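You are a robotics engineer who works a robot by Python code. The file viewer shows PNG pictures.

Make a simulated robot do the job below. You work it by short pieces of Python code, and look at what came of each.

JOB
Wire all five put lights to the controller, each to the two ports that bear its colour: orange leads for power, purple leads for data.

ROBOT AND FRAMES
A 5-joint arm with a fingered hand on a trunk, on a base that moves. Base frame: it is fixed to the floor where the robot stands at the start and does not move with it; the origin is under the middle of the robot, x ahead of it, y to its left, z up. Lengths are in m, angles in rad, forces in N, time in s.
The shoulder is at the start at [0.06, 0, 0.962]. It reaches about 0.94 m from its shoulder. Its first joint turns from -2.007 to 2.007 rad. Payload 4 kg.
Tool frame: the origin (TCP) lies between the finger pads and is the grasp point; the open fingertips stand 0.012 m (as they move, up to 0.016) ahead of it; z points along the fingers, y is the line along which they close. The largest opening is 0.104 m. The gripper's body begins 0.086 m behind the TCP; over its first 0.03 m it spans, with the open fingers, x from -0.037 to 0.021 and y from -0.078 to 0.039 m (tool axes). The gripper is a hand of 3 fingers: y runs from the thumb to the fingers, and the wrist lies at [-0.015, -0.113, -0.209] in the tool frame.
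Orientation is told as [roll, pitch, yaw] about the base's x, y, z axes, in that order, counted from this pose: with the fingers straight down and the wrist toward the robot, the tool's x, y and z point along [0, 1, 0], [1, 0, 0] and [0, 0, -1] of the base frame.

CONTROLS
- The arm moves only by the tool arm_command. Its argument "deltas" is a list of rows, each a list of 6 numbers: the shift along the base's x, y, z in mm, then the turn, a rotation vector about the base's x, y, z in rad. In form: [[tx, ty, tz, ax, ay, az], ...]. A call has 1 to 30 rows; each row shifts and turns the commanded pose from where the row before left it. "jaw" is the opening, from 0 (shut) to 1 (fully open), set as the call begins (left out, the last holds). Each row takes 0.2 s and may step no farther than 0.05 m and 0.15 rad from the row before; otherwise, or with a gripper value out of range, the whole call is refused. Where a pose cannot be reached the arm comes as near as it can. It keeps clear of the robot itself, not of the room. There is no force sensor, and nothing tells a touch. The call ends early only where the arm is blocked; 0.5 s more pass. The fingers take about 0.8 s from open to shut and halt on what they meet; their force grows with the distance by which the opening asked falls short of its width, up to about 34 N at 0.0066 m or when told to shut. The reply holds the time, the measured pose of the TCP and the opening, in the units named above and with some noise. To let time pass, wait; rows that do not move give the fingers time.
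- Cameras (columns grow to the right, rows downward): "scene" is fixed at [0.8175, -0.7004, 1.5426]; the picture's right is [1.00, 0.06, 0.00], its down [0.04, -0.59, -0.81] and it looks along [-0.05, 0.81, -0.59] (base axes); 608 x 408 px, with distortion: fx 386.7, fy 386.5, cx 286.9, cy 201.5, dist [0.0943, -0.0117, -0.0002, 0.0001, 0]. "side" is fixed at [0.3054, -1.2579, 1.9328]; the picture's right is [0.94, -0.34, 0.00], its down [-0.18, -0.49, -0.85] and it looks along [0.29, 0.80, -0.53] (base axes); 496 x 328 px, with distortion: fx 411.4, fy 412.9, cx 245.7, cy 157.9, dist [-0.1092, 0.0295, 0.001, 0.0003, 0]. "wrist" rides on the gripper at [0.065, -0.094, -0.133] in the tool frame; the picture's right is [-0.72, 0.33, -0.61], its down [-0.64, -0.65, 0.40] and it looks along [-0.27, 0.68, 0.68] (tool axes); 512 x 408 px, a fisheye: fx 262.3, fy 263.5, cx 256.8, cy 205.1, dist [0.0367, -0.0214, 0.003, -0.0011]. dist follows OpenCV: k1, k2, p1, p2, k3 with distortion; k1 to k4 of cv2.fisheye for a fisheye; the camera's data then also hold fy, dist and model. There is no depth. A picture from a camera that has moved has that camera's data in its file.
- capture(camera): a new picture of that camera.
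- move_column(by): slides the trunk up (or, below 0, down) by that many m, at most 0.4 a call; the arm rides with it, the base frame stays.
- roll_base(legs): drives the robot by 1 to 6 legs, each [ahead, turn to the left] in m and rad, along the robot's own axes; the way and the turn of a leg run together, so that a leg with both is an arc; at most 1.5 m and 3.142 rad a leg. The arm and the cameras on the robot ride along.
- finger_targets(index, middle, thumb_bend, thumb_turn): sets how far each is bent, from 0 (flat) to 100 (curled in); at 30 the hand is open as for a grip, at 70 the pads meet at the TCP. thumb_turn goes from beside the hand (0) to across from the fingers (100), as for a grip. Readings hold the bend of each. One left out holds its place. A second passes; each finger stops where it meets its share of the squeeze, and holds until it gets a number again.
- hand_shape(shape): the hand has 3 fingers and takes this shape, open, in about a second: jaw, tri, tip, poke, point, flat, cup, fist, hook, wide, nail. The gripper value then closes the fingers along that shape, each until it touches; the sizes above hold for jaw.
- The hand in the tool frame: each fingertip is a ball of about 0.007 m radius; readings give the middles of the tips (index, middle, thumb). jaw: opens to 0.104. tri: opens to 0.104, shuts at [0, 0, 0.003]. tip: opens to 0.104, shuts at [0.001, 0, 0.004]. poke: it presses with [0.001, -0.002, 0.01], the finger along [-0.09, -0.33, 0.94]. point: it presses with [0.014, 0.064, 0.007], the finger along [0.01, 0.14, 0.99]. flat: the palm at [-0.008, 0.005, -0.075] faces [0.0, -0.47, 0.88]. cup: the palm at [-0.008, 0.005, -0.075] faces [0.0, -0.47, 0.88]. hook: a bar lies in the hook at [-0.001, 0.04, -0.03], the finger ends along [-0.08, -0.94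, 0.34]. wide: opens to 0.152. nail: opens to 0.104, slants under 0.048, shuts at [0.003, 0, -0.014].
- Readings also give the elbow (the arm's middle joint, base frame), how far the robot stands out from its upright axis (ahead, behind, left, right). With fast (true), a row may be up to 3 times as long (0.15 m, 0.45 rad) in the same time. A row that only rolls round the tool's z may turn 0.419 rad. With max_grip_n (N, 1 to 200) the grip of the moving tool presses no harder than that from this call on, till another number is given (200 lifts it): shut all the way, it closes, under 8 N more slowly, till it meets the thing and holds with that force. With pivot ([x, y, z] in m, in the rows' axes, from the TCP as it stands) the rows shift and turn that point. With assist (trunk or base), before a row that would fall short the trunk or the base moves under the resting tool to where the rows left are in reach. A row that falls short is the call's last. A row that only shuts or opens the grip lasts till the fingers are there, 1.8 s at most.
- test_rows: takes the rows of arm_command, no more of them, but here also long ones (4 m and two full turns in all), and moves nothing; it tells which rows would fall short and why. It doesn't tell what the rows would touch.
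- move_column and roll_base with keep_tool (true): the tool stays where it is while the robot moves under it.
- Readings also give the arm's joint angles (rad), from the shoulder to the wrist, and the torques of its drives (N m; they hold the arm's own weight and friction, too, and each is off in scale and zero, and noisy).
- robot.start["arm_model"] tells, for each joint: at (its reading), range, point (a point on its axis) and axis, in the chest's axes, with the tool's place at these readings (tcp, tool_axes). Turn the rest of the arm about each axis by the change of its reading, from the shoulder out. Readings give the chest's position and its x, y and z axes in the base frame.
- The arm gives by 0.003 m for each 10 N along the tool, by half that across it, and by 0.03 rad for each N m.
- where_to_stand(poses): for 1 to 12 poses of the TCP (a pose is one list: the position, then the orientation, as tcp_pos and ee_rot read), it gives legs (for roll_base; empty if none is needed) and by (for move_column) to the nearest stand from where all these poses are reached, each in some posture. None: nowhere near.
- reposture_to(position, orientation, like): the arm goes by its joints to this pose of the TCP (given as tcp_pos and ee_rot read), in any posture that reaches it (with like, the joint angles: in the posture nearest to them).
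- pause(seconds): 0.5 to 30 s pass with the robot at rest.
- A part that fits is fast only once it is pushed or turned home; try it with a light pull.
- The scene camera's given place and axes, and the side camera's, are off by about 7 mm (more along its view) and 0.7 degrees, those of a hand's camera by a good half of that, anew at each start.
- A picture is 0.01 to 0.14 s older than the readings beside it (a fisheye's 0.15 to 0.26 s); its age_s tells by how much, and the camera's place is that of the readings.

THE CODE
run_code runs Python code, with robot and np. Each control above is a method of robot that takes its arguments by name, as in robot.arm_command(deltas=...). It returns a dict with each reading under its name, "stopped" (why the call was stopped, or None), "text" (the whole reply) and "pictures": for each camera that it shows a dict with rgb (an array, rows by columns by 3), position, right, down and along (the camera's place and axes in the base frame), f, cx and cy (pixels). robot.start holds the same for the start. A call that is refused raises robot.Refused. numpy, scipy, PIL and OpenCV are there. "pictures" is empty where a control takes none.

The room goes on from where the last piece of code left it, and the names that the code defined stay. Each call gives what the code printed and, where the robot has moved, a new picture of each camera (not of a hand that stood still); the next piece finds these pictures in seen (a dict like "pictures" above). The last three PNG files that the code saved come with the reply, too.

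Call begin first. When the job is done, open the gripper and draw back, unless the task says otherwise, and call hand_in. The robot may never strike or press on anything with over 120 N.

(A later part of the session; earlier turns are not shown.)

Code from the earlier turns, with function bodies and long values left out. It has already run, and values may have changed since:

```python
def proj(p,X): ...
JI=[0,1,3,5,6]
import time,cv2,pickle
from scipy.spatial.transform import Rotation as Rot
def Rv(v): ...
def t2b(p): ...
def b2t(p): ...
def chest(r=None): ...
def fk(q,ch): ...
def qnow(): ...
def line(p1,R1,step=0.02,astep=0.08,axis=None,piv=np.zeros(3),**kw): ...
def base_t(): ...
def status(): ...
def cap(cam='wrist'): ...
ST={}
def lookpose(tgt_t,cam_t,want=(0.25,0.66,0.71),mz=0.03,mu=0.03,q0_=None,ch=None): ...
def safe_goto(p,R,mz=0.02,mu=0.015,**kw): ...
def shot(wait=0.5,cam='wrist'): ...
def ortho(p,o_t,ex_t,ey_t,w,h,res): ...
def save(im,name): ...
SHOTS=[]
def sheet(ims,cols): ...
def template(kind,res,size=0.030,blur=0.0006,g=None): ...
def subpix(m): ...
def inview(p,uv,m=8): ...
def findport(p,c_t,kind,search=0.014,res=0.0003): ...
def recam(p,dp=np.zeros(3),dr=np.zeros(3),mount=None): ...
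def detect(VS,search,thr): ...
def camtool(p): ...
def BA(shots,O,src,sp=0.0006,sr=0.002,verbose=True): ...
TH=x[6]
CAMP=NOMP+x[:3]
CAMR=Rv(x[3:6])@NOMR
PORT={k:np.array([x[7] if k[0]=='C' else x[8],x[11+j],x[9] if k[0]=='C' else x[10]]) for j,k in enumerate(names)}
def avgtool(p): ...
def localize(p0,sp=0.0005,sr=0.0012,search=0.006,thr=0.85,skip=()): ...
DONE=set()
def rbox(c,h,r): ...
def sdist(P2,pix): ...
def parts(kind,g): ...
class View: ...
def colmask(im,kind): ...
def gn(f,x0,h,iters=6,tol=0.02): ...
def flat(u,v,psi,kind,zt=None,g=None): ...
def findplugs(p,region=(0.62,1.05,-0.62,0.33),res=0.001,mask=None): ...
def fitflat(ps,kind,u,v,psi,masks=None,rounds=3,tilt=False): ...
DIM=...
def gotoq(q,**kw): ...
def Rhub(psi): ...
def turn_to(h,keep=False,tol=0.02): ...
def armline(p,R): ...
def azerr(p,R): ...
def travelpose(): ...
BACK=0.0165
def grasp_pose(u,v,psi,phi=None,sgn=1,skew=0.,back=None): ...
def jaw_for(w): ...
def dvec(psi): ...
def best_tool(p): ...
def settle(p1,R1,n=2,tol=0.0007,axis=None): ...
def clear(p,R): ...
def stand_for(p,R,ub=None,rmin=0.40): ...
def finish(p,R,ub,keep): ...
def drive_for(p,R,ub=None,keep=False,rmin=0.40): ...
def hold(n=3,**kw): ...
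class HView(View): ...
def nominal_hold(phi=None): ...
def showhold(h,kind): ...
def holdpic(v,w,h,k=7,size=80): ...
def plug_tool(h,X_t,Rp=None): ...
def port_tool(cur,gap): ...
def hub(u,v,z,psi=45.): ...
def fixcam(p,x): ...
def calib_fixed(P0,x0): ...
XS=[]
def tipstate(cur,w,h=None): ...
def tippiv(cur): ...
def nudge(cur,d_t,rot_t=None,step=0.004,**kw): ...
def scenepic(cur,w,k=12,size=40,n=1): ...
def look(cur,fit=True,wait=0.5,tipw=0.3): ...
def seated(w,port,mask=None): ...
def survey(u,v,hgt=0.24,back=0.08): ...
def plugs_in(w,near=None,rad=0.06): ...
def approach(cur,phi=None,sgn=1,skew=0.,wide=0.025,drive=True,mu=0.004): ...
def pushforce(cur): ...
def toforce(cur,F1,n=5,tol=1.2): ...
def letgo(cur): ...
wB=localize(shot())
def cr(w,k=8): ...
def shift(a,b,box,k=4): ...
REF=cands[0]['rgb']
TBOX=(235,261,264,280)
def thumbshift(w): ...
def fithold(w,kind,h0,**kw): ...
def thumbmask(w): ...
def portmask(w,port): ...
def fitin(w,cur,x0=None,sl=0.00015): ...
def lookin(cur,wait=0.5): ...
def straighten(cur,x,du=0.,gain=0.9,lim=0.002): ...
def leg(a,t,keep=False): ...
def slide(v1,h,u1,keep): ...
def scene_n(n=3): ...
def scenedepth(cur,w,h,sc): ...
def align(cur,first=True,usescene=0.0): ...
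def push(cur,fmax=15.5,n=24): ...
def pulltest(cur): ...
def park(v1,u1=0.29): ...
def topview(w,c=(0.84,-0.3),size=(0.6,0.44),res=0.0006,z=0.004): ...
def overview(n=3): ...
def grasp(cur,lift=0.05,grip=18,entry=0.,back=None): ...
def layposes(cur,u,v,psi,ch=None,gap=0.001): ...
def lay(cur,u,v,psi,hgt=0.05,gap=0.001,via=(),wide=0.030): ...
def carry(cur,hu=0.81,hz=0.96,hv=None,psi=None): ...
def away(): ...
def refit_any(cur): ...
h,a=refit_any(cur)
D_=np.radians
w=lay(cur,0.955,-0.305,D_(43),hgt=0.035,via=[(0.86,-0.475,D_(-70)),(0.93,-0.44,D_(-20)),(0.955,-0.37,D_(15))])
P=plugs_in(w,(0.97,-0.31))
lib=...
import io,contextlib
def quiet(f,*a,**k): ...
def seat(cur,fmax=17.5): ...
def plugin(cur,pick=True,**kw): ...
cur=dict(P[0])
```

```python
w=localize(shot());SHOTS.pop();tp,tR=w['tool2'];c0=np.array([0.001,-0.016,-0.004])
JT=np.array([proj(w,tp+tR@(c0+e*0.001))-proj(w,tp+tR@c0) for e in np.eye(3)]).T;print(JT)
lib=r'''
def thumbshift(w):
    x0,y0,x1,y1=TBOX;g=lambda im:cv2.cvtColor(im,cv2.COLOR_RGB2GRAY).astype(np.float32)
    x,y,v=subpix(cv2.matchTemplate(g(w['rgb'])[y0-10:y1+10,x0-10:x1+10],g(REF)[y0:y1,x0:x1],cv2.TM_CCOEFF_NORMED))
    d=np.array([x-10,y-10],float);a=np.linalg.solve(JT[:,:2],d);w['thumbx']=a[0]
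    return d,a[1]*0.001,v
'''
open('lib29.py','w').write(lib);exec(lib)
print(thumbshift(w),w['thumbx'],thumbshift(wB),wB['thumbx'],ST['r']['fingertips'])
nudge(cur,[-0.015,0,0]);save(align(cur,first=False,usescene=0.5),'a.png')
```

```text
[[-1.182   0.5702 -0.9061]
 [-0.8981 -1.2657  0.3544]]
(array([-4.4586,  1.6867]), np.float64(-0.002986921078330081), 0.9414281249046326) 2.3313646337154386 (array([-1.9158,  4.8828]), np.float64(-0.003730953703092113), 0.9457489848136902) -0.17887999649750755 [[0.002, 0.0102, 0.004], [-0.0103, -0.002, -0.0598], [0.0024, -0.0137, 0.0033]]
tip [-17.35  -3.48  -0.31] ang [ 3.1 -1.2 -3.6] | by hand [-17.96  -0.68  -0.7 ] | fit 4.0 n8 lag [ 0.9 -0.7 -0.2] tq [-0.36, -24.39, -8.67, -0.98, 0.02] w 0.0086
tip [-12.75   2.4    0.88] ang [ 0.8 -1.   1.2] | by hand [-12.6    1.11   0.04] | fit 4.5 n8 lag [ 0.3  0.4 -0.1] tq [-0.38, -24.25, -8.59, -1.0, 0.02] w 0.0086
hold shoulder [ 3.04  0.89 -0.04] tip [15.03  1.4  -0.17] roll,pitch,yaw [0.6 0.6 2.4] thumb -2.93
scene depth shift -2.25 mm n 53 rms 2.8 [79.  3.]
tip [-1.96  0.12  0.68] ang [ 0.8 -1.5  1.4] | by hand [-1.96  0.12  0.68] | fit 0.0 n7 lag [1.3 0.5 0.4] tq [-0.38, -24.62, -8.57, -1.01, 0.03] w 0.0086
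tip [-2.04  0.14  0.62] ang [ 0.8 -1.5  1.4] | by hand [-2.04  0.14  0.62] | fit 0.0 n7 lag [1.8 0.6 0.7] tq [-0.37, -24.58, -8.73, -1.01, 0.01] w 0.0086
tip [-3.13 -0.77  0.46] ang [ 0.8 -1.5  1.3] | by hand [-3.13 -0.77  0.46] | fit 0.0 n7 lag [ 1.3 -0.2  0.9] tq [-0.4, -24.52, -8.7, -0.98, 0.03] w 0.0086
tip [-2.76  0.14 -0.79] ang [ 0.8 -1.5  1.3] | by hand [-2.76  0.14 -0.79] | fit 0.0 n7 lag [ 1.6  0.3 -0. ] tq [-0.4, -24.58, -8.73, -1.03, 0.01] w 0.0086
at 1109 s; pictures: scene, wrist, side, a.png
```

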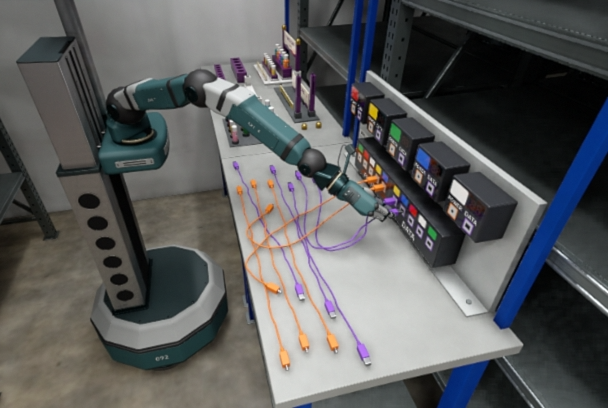

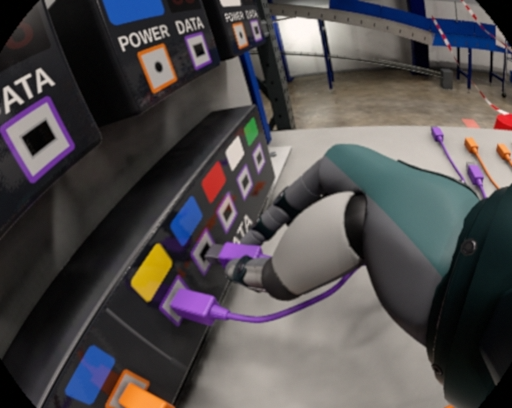

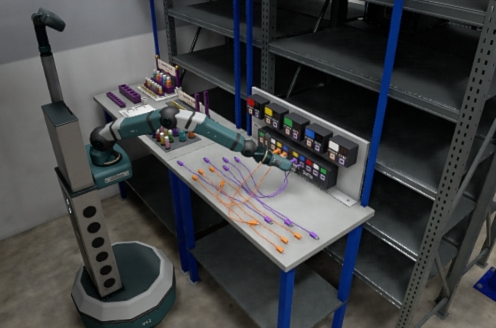

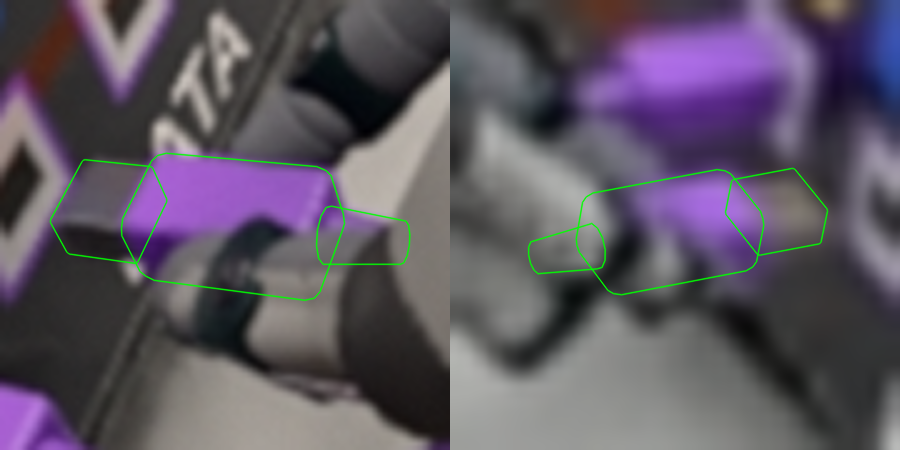

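```python
b=seat(cur)
if b is not None: save(b,'a.png')
```

```text
-1.71 [ 0.8 -2.5 1. ] 0.6N | 1.20 [ 1. -2.1 1.6] 0.9N | 2.10 [ 0.7 -1.5 1.4] 2.3N | 3.37 [-0.2 -1.1 1.5] 4.3N | 4.16 [-0.7 -0.9 1.8] 6.6N | 6.60 [-0.1 0.7 2.4] 4.9N | 6.88 [-0.  1.2 2.2] 8.1N | 7.52 [0.4 1.4 1.3] 11.2N | 7.88 [0.7 0.9 0.9] 12.1N | 8.03 [0.8 0.9 0.8] 14.0N | 8.77 [0.5 1.8 0.5] 17.3N | 11.70 [ 0.9 0.3 -0.3] 14.9N | 12.45 [ 1.3 -0.1 0.9] 14.6N | 12.59 [ 1.4 -0.5 1.4] 19.2N
push ends: ok True force 19.2 [[0.002, 0.0102, 0.004], [-0.0103, -0.002, -0.0598], [0.0018, -0.0127, 0.0031]]
ymid-thumb 1.66 thumb -2.97 | hold shoul
depth 12.22 off [ 0.01 -0.01] ang [ 2.3 -1.8 -1.4] F -4.3 fi ... pull -3.5 N holds True
Cb_D shoulder off mm [-0.61 -0.02  0.02] deg [ 1.9 -1.4 -1.9] fit 3.7
at 1134 s; pictures: scene, wrist, side, a.png
```

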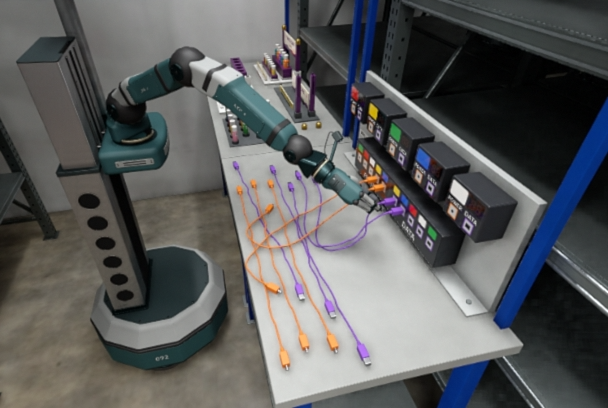

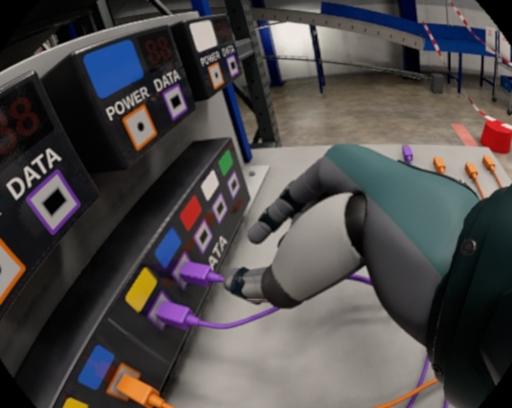

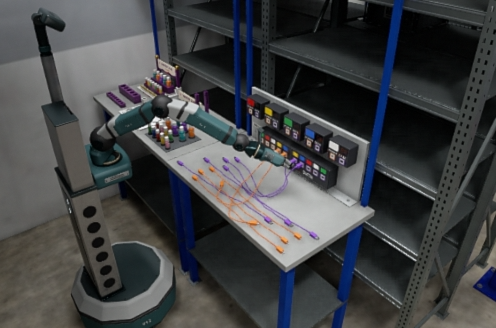

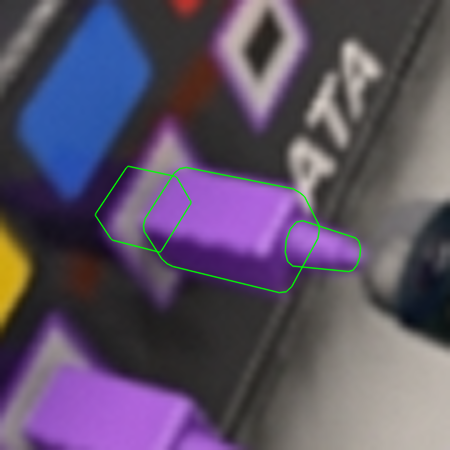

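```python
for n in ('lib22.py','lib28.py'):
    t=open(n).read().replace('usescene=0.0','usescene=0.85').replace('fmax=17.5','fmax=20.').replace("abs(cur['s'])>0.002","abs(cur['s'])>0.0035");open(n,'w').write(t);exec(t)
lib=r'''
def stage(cur,target,via=(),phi=0.,wide=0.024,back=0.015,hgt=0.035,skew=0.):
    a=approach(cur,phi=phi,sgn=-1,wide=wide,skew=skew);b=grasp(cur,lift=0.03,back=back)
    h,b=refit_any(cur);cur['h']=h;save(np.hstack([a,b]),'a.png')
    w=lay(cur,target[0],target[1],D_(target[2]),hgt=hgt,via=[(x,y,D_(z)) for x,y,z in via])
    P=plugs_in(w,target[:2],0.08);return P
'''
open('lib30.py','w').write(lib);exec(lib)
away();cur=dict(kind='D',u=0.8173,v=-0.5404,psi=D_(-90.5))
P=stage(cur,(0.955,-0.35,40),via=[(0.87,-0.54,-60),(0.935,-0.48,-15),(0.955,-0.41,15)])
travelpose();save(overview(),'b.png')
```

```text
stand [ 0.2392 -0.5444  0.0549] wanted 0.244 -0.535 az err deg -0.00
hover fit [ 0.8179 -0.5417 -1.5793] psi -90.5 e 3.6 moved mm [ 0.6 -1.3]
before closing: off mm [1.8 0.6 1.9] [ 0.1 -0.2 -0.3] w 0.0253 tq [-0.63, -14.38, -6.26, -0.73, 0.06]
held width 0.0094 [[0.0031, 0.0102, 0.0045], [-0.0089, -0.0033, -0.0575], [0.0016, -0.0133, 0.0027]]
in hand: change roll,pitch,yaw [-1.3  0.7 -0.9] shift [-1.3  0.1 -0.3] fit 2.8
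lay: roll, pitch [-37.9   1.3]
lay: roll, pitch [-29.5  -4.7]
lay: roll, pitch [-37.6  -1.4]
lay: roll, pitch [-38.3   0.1]
Traceback (most recent call last):
  File "code75", line 13, in <module>
    P=stage(cur,(0.955,-0.35,40),via=[(0.87,-0.54,-60),(0.935,-0.48,-15),(0.955,-0.41,15)])
Stop: line out of range [-0.2856  1.29    0.2146  1.6581 -1.9497] 0.699
at 1186 s; pictures: scene, wrist, side, a.png
```

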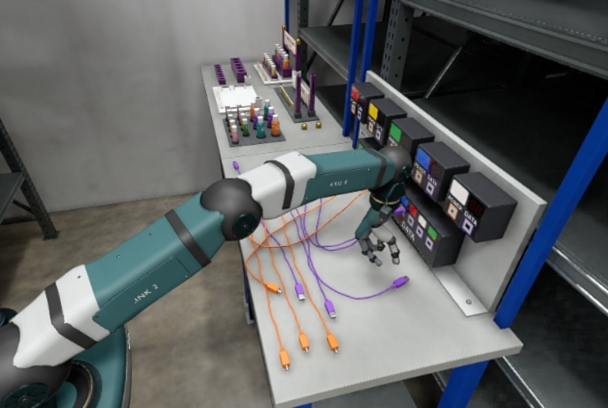

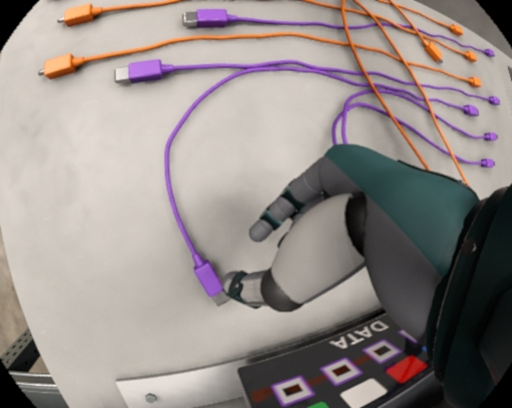

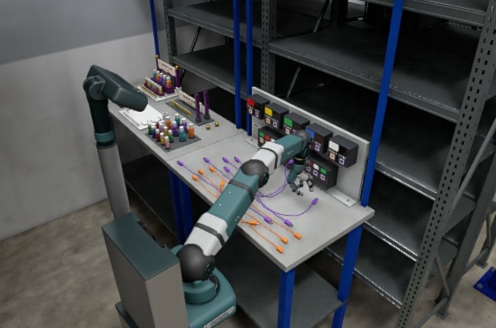

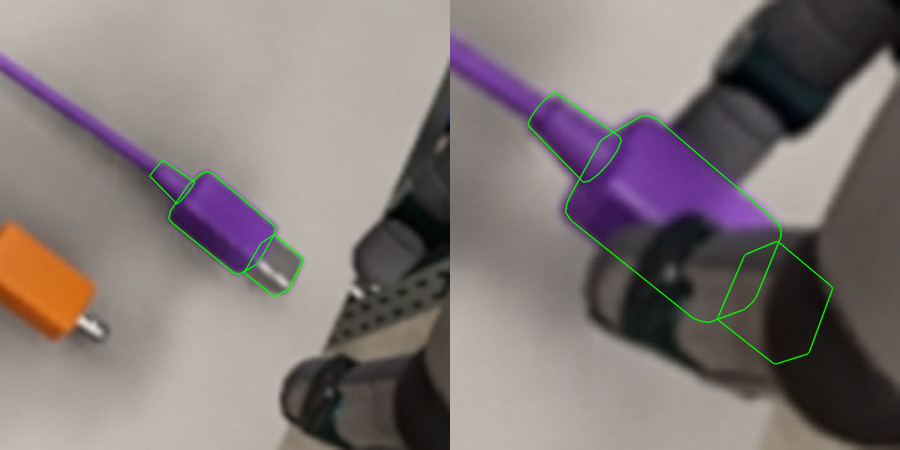

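```python
t=open('lib24.py').read()
t=t.replace("    line(pc+0.075*EZ-0.03*R[:,0]*[1,1,0],Rc,step=0.02)\n    w=localize(shot());SHOTS.pop();return w","    tow=(chest()[0]-pc)*[1,1,0];tow/=np.linalg.norm(tow);line(pc+0.09*EZ+0.04*tow,Rc,step=0.02)\n    return survey(u,v,hgt=0.25,back=0.10)")
open('lib24.py','w').write(t);exec(t)
t=open('lib25.py').read().replace("if drive: drive_for(p,R)","if drive: drive_for(p,R,rmin=0.33 if sgn<0 else 0.38)");open('lib25.py','w').write(t);exec(t)
pc,Rc=ST['cmd'];line(pc+t2b([-0.05,0,0.05]),Rc)
w=survey(0.96,-0.38,hgt=0.25,back=0.1);P=plugs_in(w,(0.97,-0.38),0.07)
if len(P)==1 and P[0]['psi']>D_(-3):
    cur=dict(P[0]);cur['port']='Cr_D';plugin(cur,hu=0.85,hv=-0.3)
```

```text
look q [-0.2905  0.6246  1.3876  0.3735 -2.0738] cam [ 0.8619 -0.401   1.0995] dist 0.269 dir [0.3464 0.6655 0.6611] clear [0.144 0.04 ]
D u 0.9846 v -0.3793 psi 19.4 fit 3.8
stand [ 0.2923 -0.1557  0.0429] wanted 0.290 -0.155 az err deg 0.07
hover fit [ 0.9838 -0.3802  0.3271] psi 18.7 e 3.8 moved mm [-0.8 -0.9]
before closing: off mm [1.4 0.1 3.7] [-0.8 -1.2  0.3] w 0.0251 tq [-0.23, -18.14, -5.62, -1.07, 0.03]
held width 0.0073 [[0.0015, 0.0102, 0.0035], [-0.0073, -0.003, -0.0593], [0.0002, -0.0135, 0.0036]]
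hold shoulder [ 2.23 -0.32 -3.74] tip [14.13 -0.28 -5.23] roll,pitch,yaw [-0.3  7.1  0.2] fit 3.6
hub 0.85 -0.156 stand from -0.16 to 0.27
stand [ 0.2878  0.2787 -0.0631] wanted 0.290 0.274 az err deg 0.07
hold shoulder [4.42 0.2  0.46] tip [16.41  0.56  0.35] roll,pitch,yaw [3.2 
scene depth shift -1.50 mm n 57 rms 4.7 [83.  3.]
tip [-3.5  -0.18  0.58] ang [ 2.5 -0.9  3.5] | by 
  -1.51 [-4.5 -2.1 3. ] 0.8N | 0.34 [-4. -2.1 3.3] 3.3N | 0.82 [-3.4 -1.5 4. ] 4.8N | 0.79 [-1.7 -1.1 2.1] 7.4N | 0.78 [-0.9 -0.1 1.8] 7.2N | 2.97 [0.9 0.8 1.8] 11.3N | 4.53 [1.1 0.2 1.1] 11.1N | 6.46 [ 1.3 -0.2 0.9] 10.0N | 7.29 [0.6 1. 2.4] 12.1N | 7.80 [0.1 0.9 2.2] 14.8N | 8.34 [0. 1. 2.] 18.3N | 8.54 [-0.4 -0.3 1. ] 20.9N
push ends: ok False force 20.9 [[0.0007, 0.0096, 0.003], [-0.0073, -0.003, -0.0593], [0.0007, -0.0125, 0.0026]]
ymid-thumb 1.24 thumb -2.89 | hold shoul
at 1294 s; pictures: scene, wrist, side, fail.png, a.png
```

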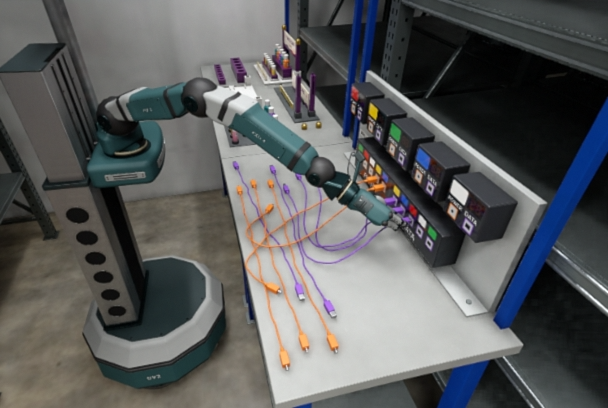

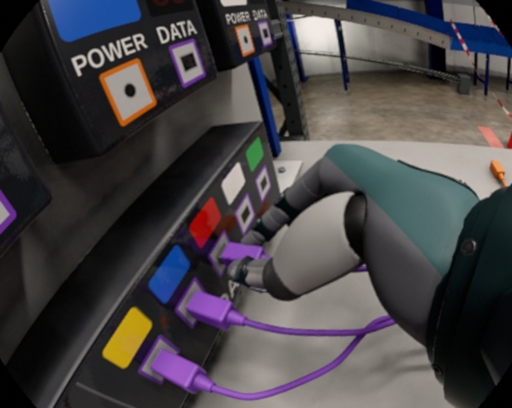

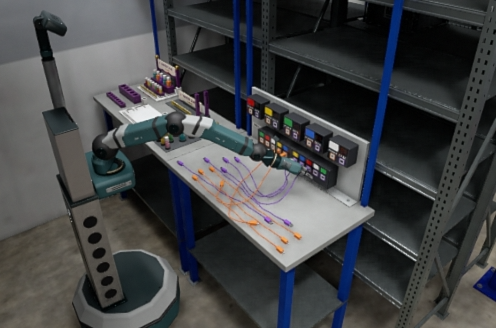

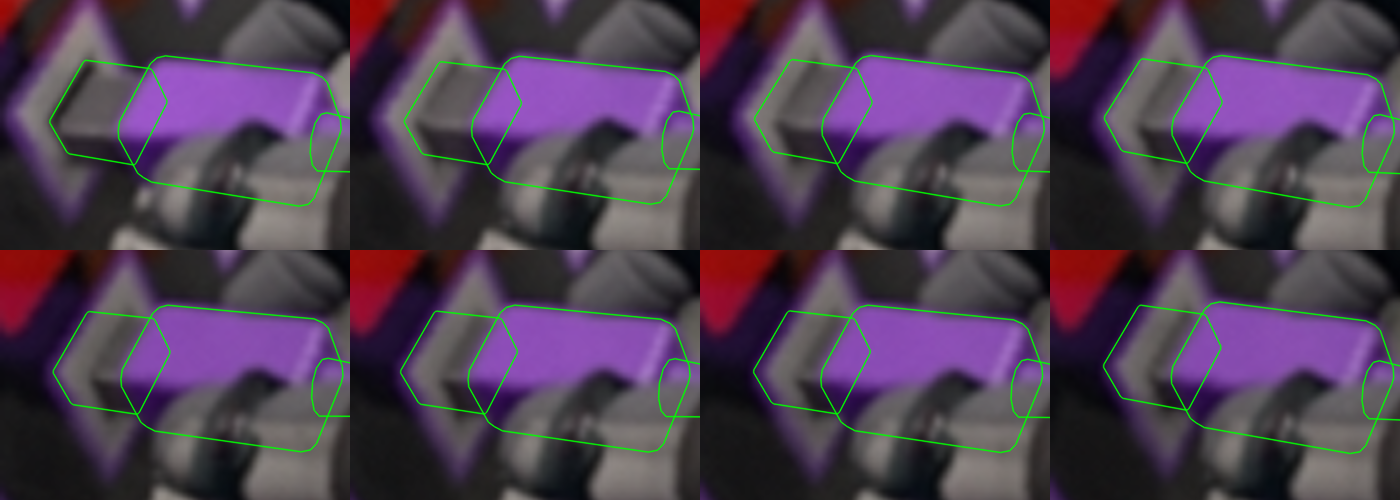

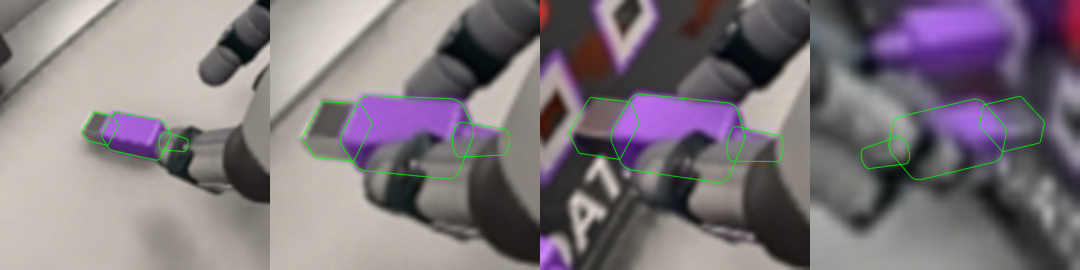

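```python
w,x,v=lookin(cur);print('lag',b2t(w['tool2'][0]-ST['cmd'][0])*1000,[ST['r']['joint torques'][i] for i in JI])
def wrench(t0):
    ch=chest();q=qnow();p,R=fk(q,ch);J=np.array([(fk(q+e*1e-4,ch)[0]-p)/1e-4 for e in np.eye(5)])
    tq=np.array(ST['r']['joint torques'])[JI]-t0;W=np.array([1,0.5,1,3,3.])
    return b2t(np.linalg.lstsq(J*W[:,None],tq*W,rcond=None)[0])
print(wrench(np.array([-0.38,-24.6,-8.7,-1.0,0.01])))
```

```text
depth 8.59 off [-0.    0.01] ang [-0.5 -0.6  1.2] F 20.9 fit 2.9 | ymid-thumb 3.04 thumb -2.43 | hold shoulder [ 1.65 -1.15 -1.6 ] tip [13.64 -1.36 -1.89] roll,pitch,yaw [-0.5  1.4 -1. ] w 0.0074
lag [-2.435  -1.4323  0.4242] [-11.14, -24.17, -9.42, -1.4, 0.04]
[13.1161  5.5787 -1.4152]
at 1295 s; pictures: scene, wrist, side
```

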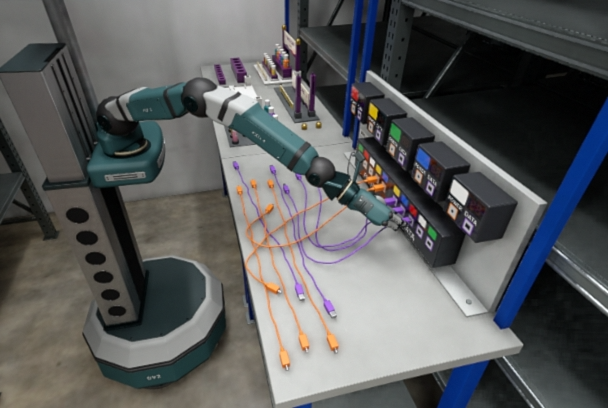

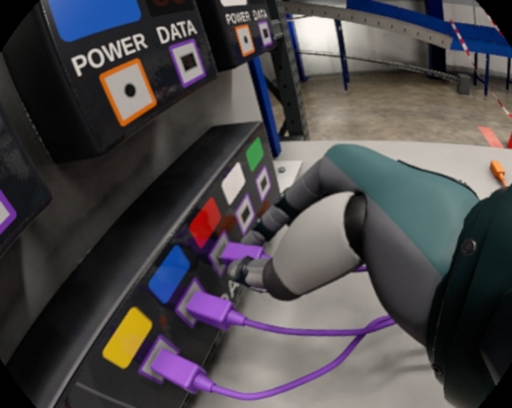

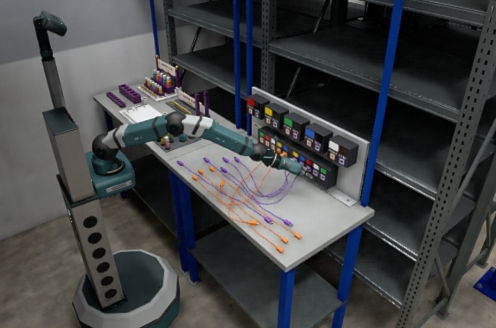

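```python
lib=r'''
def wrench(t0):
    ch=chest();q=qnow();p,R=fk(q,ch);J=np.array([(fk(q+e*1e-4,ch)[0]-p)/1e-4 for e in np.eye(5)])
    tq=np.array(ST['r']['joint torques'])[JI]-t0;W=np.array([1,0.5,1,3,3.])
    return b2t(np.linalg.lstsq(J*W[:,None],tq*W,rcond=None)[0])
def pushforce(cur): return wrench(cur['t0'])[0]
def push(cur,fmax=20,n=26):
    kind=cur['kind'];T=DIM[kind]['T'];ok=False;pics=[];last=None
    if 'x' not in cur:
        cur['t0']=np.array(ST['r']['joint torques'])[JI];nudge(cur,np.array([0.0008,0,0])-cur['tip']*[1,0.5,0.5],step=0.0015)
    for i in range(n):
        w,x,v=lookin(cur);Fv=wrench(cur['t0']);F=Fv[0];pics.append(holdpic(v,w,cur['h'],k=5,size=90)[100:350,:350])
        if x[0]>T-0.0015 and F>11 and last is not None and x[0]-last<0.0004: ok=True;break
        if F>fmax or np.abs(np.degrees(x[4:])).max()>10 or ST['r']['fingertips'][2][0]<-0.0035: break
        bad=np.abs(np.degrees(x[4:])).max();arm=BACK+T-x[0]
        ga=(0.7 if bad>2.5 else 0.35) if (x[0]<0.0045 or bad>3.5) else 0.1
        d=np.clip(ga*arm*np.array([x[5],-x[4]]),-0.0015,0.0015)
        rel=np.sign(Fv[1:])*np.maximum(np.abs(Fv[1:])-1.5,0);d-=np.clip(rel*0.00025,-0.001,0.001)
        nudge(cur,[0.0015 if (bad<3.5 or x[0]>0.0045) else 0.0005,*d],step=0.002);last=x[0]
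    print('push ends: ok',ok,'force',Fv.round(1),ST['r']['fingertips']);cur['ok']=ok;return pics
def toforce(cur,F1,n=5,tol=1.2):
    for i in range(n):
        F=wrench(cur['t0'])
        if abs(F[0]-F1)<tol: break
        rel=np.sign(F[1:])*np.maximum(np.abs(F[1:])-1.5,0)
        nudge(cur,[np.clip((F1-F[0])*0.0005,-0.005,0.005),*(-np.clip(rel*0.0002,-0.0008,0.0008))],step=0.002)
    return pushforce(cur)
'''
open('lib31.py','w').write(lib);exec(lib)
cur['t0']=np.array([-0.38,-24.6,-8.7,-1.0,0.01])
b=seat(cur)
if b is not None: save(b,'a.png')
```

```text
8.64 [-0.6 -0.8 1.3] 13.2N | 11.46 [ 0.5 -0.6 0.5] 10.8N | 12.59 [ 0.9 -1.  1.2] 9.9N | 12.66 [ 0.7 -1.2 1.4] 14.4N
push ends: ok True force [14.4  3.2 -1.2] [[0.0019, 0.01, 0.0041], [-0.0073, -0.003, -0.0593], [0.0007, -0.0148, 0.0028]]
ymid-thumb 3.10 thumb -2.43 | hold shoul
depth 12.73 off [ 0.01 -0.01] ang [ 1.1 -2.   1.3] F -3.1 fi ... pull -3.7 N holds True
Cr_D shoulder off mm [ 0.   -0.03  0.02] deg [ 1.3 -1.2  0.3] fit 3.5
at 1307 s; pictures: scene, wrist, side, a.png
```

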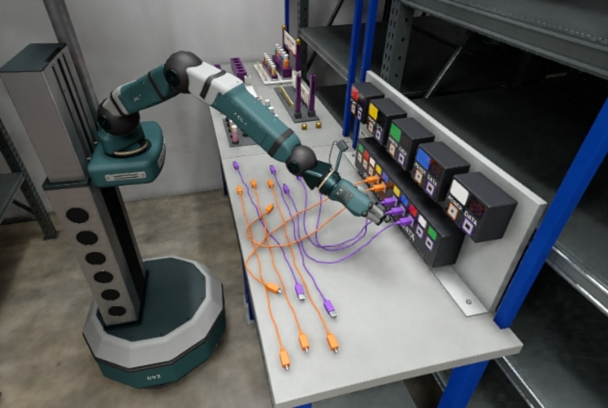

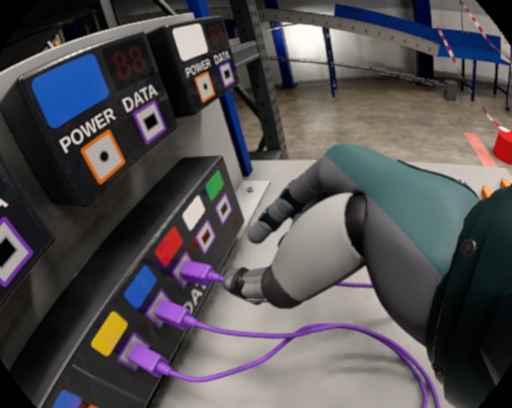

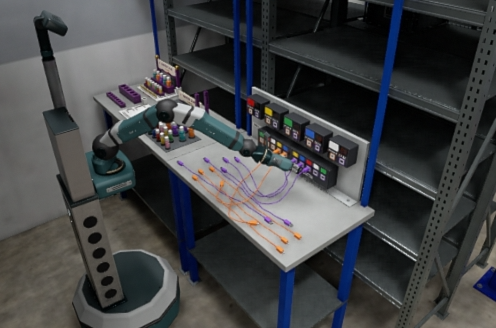

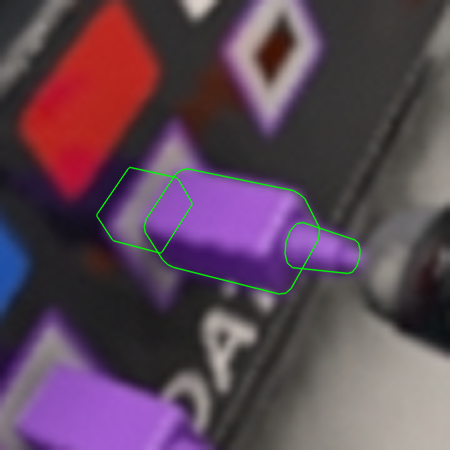

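```python
away();park(-0.42,0.27);save(overview(),'b.png');w=survey(0.80,-0.36,hgt=0.26);P=plugs_in(w);save(topview(w,(0.85,-0.33),(0.55,0.44)),'a.png')
```

```text
look q [0.0419 0.0333 2.2551 0.9392 1.1023] cam [ 0.7205 -0.3687  1.1095] dist 0.272 dir [0.3511 0.6621 0.6621] clear [0.075 0.304]
P u 0.7682 v -0.5075 psi -88.4 fit 3.6
P u 0.6922 v -0.3400 psi -47.4 fit 4.6
D u 0.7901 v -0.4247 psi -84.7 fit 3.5
D u 0.7383 v -0.3647 psi -91.2 fit 3.8
at 1332 s; pictures: scene, wrist, side, b.png, a.png
```

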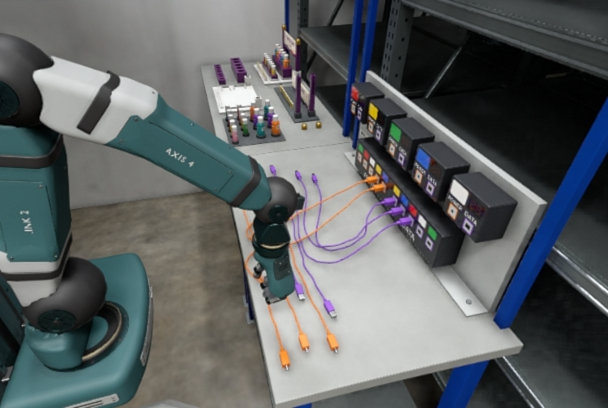

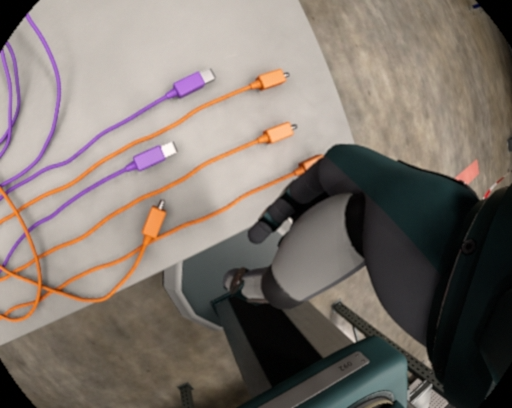

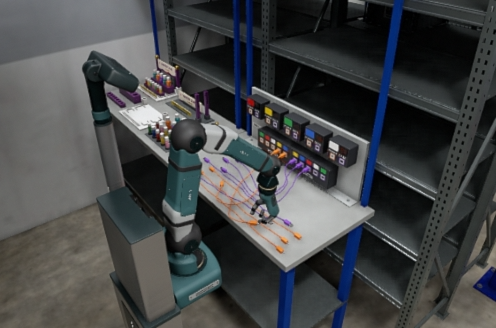

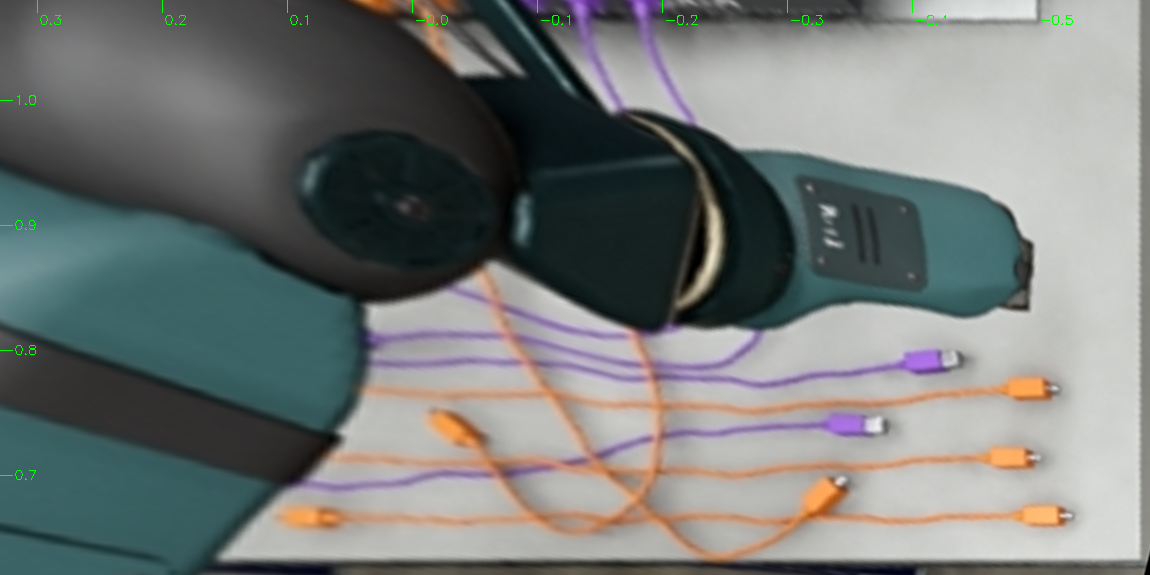

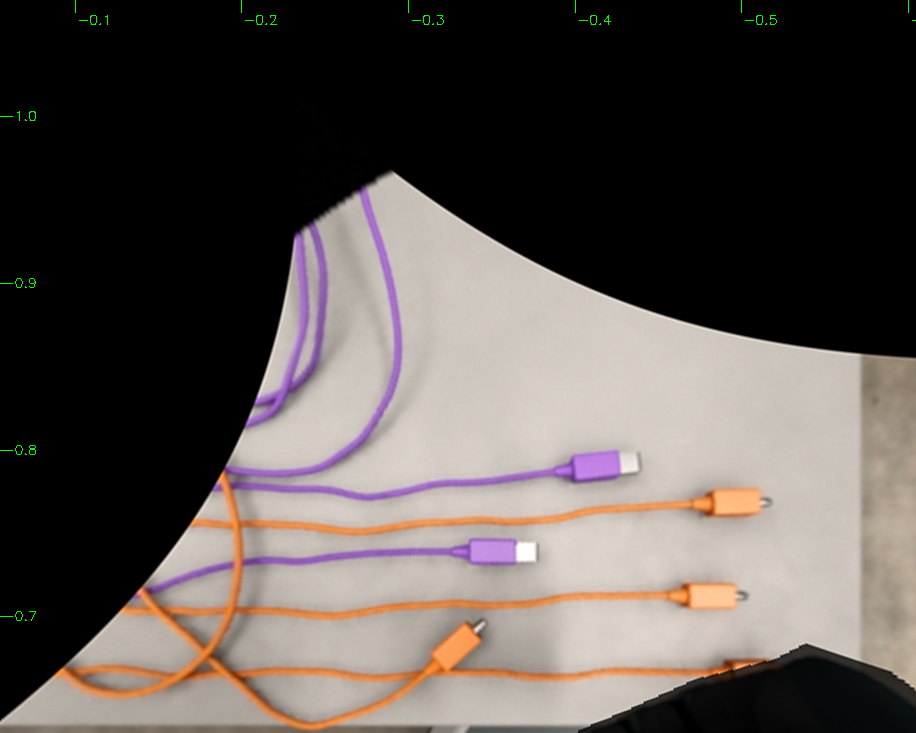

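```python
cur=dict(kind='D',u=0.7901,v=-0.4247,psi=D_(-84.7))
P=stage(cur,(0.935,-0.355,42),via=[(0.84,-0.51,-65),(0.91,-0.47,-15),(0.935,-0.41,15)])
```

```text
stand [ 0.2916 -0.4644 -0.0281] wanted 0.288 -0.465 az err deg 0.23
hover fit [ 0.7907 -0.4261 -1.4877] psi -85.2 e 3.7 moved mm [ 0.6 -1.4]
before closing: off mm [-0.4 -0.8  3.4] [-0.8  0.6 -0.4] w 0.0228 tq [-0.81, -10.39, -5.41, -0.41, 0.07]
held width 0.0086 [[0.0014, 0.0101, 0.0041], [-0.0091, -0.0019, -0.0588], [0.0, -0.0131, 0.0032]]
in hand: change roll,pitch,yaw [-1.5 -2.4  3.1] shift [1.6 1.2 0.8] fit 2.9
lay: roll, pitch [-37.4   1.8]
lay: roll, pitch [-29.9  -4.9]
lay: roll, pitch [-38.2  -1.1]
lay: roll, pitch [-38.4   0.4]
look q [-0.3518  0.3969  1.7532  0.2354 -2.0811] cam [ 0.8364 -0.3717  1.0995] dist 0.269 dir [0.3511 0.6621 0.6621] clear [0.144 0.064]
D u 0.9519 v -0.3855 psi 4.7 fit 3.9
at 1378 s; pictures: scene, wrist, side, a.png
```

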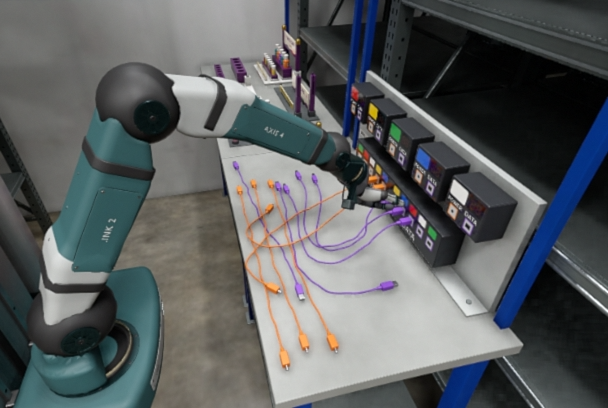

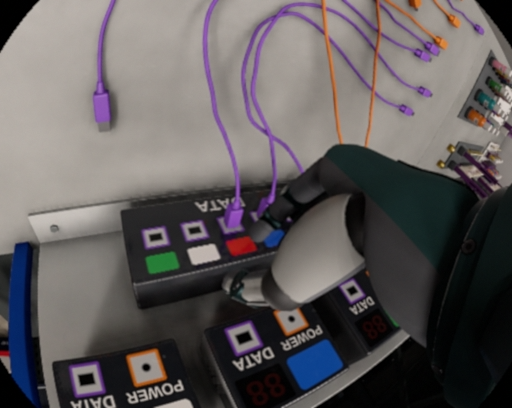

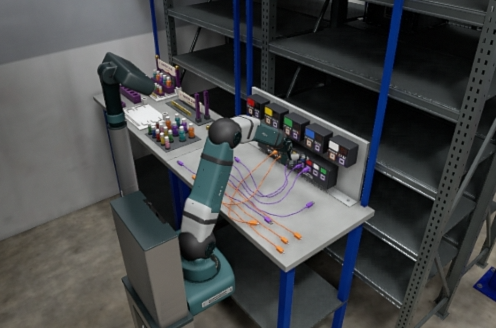

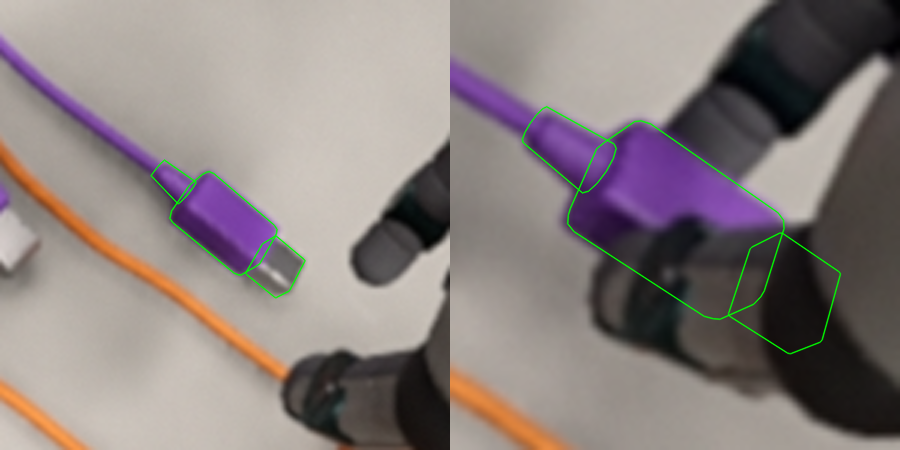

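```python
t=open('lib17.py').read();t=t[t.index('def survey'):t.index('def plugs_in')].replace('mz=0.07,mu=0.04','mz=0.09,mu=0.11');open('lib32.py','w').write(t);exec(t)
pc,Rc=ST['cmd'];line(pc+t2b([-0.08,0,0.04]),Rc)
cur=dict(P[0]);cur['port']='Cw_D';plugin(cur,hu=0.85,hv=-0.33)
```

```text
stand [ 0.2906  0.0352 -0.0461] wanted 0.290 0.030 az err deg -0.06
hover fit [ 0.9515 -0.3863  0.0652] psi 3.7 e 3.6 moved mm [-0.4 -0.8]
before closing: off mm [0.  0.4 4.5] [-0.7  0.1  0.4] w 0.0238 tq [-1.05, -19.27, -5.91, -0.89, 0.01]
held width 0.0129 [[0.0019, 0.0126, 0.0038], [-0.0083, -0.0024, -0.0594], [0.001, -0.0125, 0.003]]
hold shoulder [ 0.14 -1.34 -1.05] tip [12.06 -1.61 -2.38] roll,pitch,yaw [-0.4  6.3 -1.3] fit 2.9
hub 0.85 -0.221 stand from 0.04 to 0.21
stand [0.29   0.2075 0.0539] wanted 0.290 0.209 az err deg 0.08
hold shoulder [ 0.59 -0.97  0.84] tip [12.56 -1.34  0.  ] roll,pitch,yaw [ 
scene depth shift 0.50 mm n 60 rms 2.7 [80.  2.]
tip [-3.   -0.25 -0.11] ang [ 0.1 -0.2  1. ] | by 
  0.27 [-2.2 -2.4 2.5] -0.8N | 1.86 [-2.1 -2.7 2.5] 0.5N | 2.82 [-2.7 0.1 4.6] 2.3N | 2.82 [-2.7 0.9 5.2] 1.5N | 2.98 [-3.  0.6 3.8] 4.0N | 3.00 [-3.  0.7 3.7] 4.5N | 4.94 [-1.7 -0.1 2. ] 4.7N | 6.29 [-1. -0.4 1.6] 2.9N | 6.69 [-0.6 -0.6 1.2] 4.1N | 7.51 [-0.2 0.5 2.7] 6.5N | 7.94 [-0.4 0.6 3. ] 8.8N | 9.29 [-0.9 -0.2 4.9] 9.8N | 9.41 [ 0.8 -2.1 -1.1] 9.1N | 9.67 [ 1.7 -0.8 -1.6] 11.1N | 11.22 [ 1.8 0.7 -1. ] 11.2N | 12.12 [ 1.9 0.3 -1.3] 10.4N | 12.30 [ 2.1 -0.1 -0.5] 12.4N
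push ends: ok True force [12.4  2.6 -0.1] [[0.0006, 0.0104, 0.0033], [-0.0083, -0.0024, -0.0594], [0.0017, -0.0124, 0.003]]
ymid-thumb 3.61 thumb -2.62 | hold shoul
depth 12.01 off [ 0.01 -0.01] ang [ 2.  -0.8 -1.4] F -4.5 fi ... pull -3.7 N holds True
Cw_D shoulder off mm [-0.31 -0.04  0.03] deg [-0.9 -0.4  1.5] fit 3.7
at 1491 s; pictures: scene, wrist, side, a.png
```

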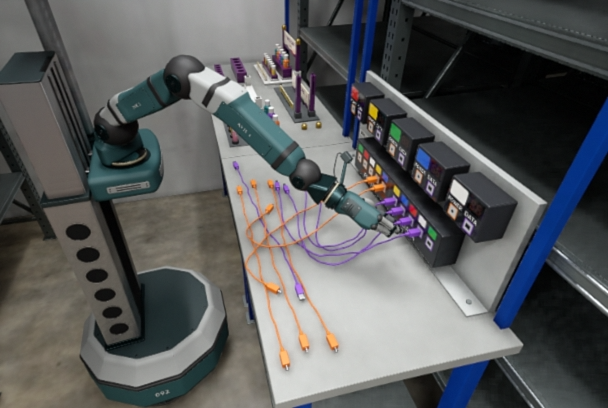

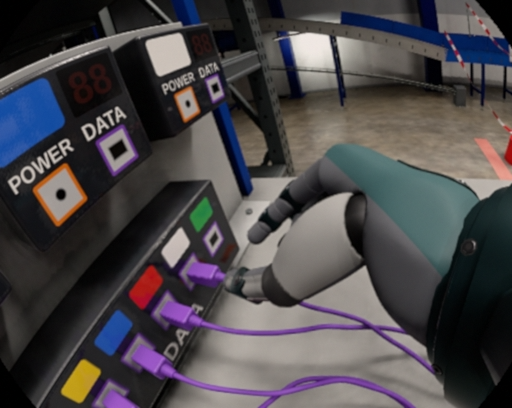

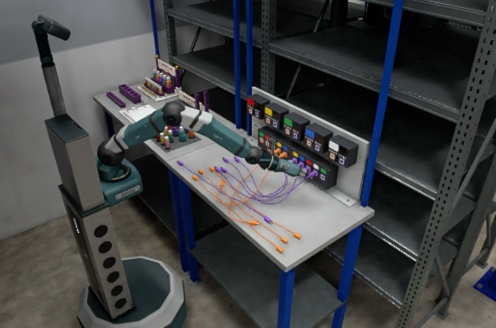

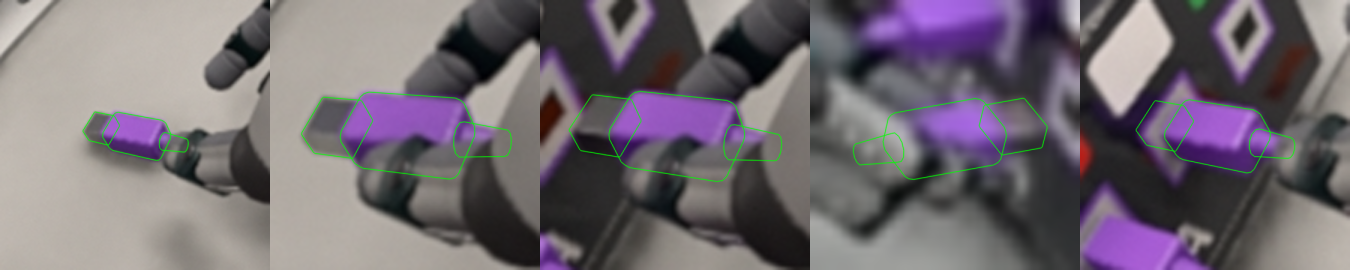

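```python
away();cur=dict(kind='D',u=0.7383,v=-0.3647,psi=D_(-91.2))
P=stage(cur,(0.925,-0.385,42),via=[(0.77,-0.46,-80),(0.83,-0.555,-60),(0.90,-0.51,-15),(0.925,-0.44,15)],wide=0.022)
travelpose();save(overview(),'b.png')
```

```text
stand [ 0.2296 -0.3549 -0.0301] wanted 0.235 -0.355 az err deg 0.24
hover fit [ 0.739  -0.3659 -1.6061] psi -92.0 e 4.6 moved mm [ 0.7 -1.2]
before closing: off mm [ 1.5 -0.5  2.5] [ 0.1 -0.2 -0.1] w 0.022 tq [-0.23, -11.53, -5.61, -0.73, 0.05]
held width 0.0056 [[0.0005, 0.0102, 0.004], [-0.0096, -0.0026, -0.0586], [0.0, -0.0129, 0.0036]]
Traceback (most recent call last):
  File "code82", line 3, in <module>
    P=stage(cur,(0.925,-0.385,42),via=[(0.77,-0.46,-80),(0.83,-0.555,-60),(0.90,-0.51,-15),(0.925,-0.44,15)],wide=0.022)
Stop: nothing held
at 1526 s; pictures: scene, wrist, side
```

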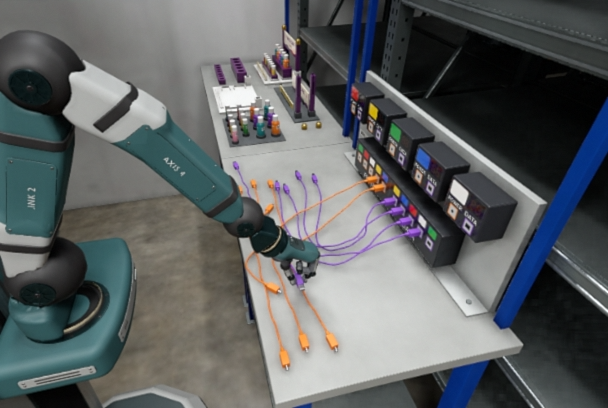

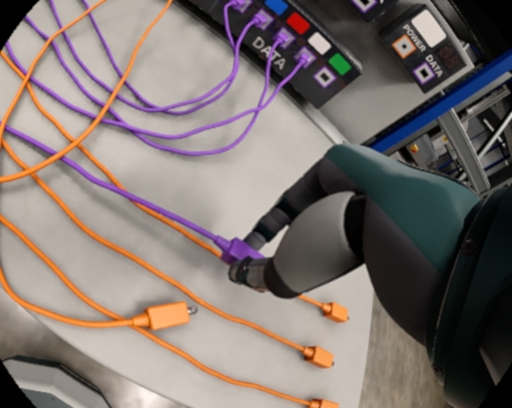

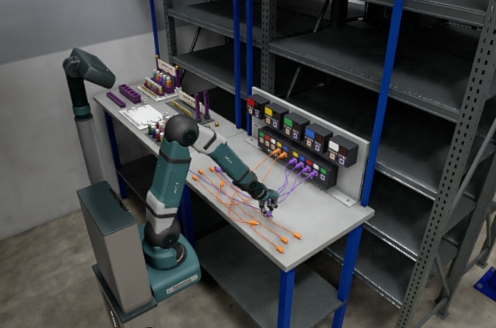

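```python
t=open('lib24.py').read().replace("if ST['r']['gripper_width']<0.006:","if ST['r']['fingertips'][0][1]-ST['r']['fingertips'][2][1]<0.0195:");open('lib24.py','w').write(t);exec(t)
h,b=refit_any(cur);cur['h']=h
w=lay(cur,0.925,-0.385,D_(42),hgt=0.035,via=[(x,y,D_(z)) for x,y,z in [(0.77,-0.46,-80),(0.83,-0.555,-60),(0.90,-0.51,-15),(0.925,-0.44,15)]])
P=plugs_in(w,(0.93,-0.39),0.08)
travelpose();gotoq([0.9,0.05,1.75,1.1,0]);save(overview(),'b.png')
```

```text
in hand: change roll,pitch,yaw [-1.4 -4.   1.5] shift [ 0.3  0.8 -0.4] fit 3.7
lay: roll, pitch [-33.7   2.7]
lay: roll, pitch [-28.6  -6.4]
lay: roll, pitch [-37.9  -3.1]
lay: roll, pitch [-38.6  -0.3]
lay: roll, pitch [-37.2   1.2]
look q [-0.1595  0.4442  1.7721  0.3451 -2.7775] cam [ 0.8202 -0.3712  1.0999] dist 0.272 dir [0.1614 0.7015 0.6941] clear [0.097 0.11 ]
D u 0.9499 v -0.4122 psi 5.2 fit 3.8
at 1561 s; pictures: scene, wrist, side, b.png
```

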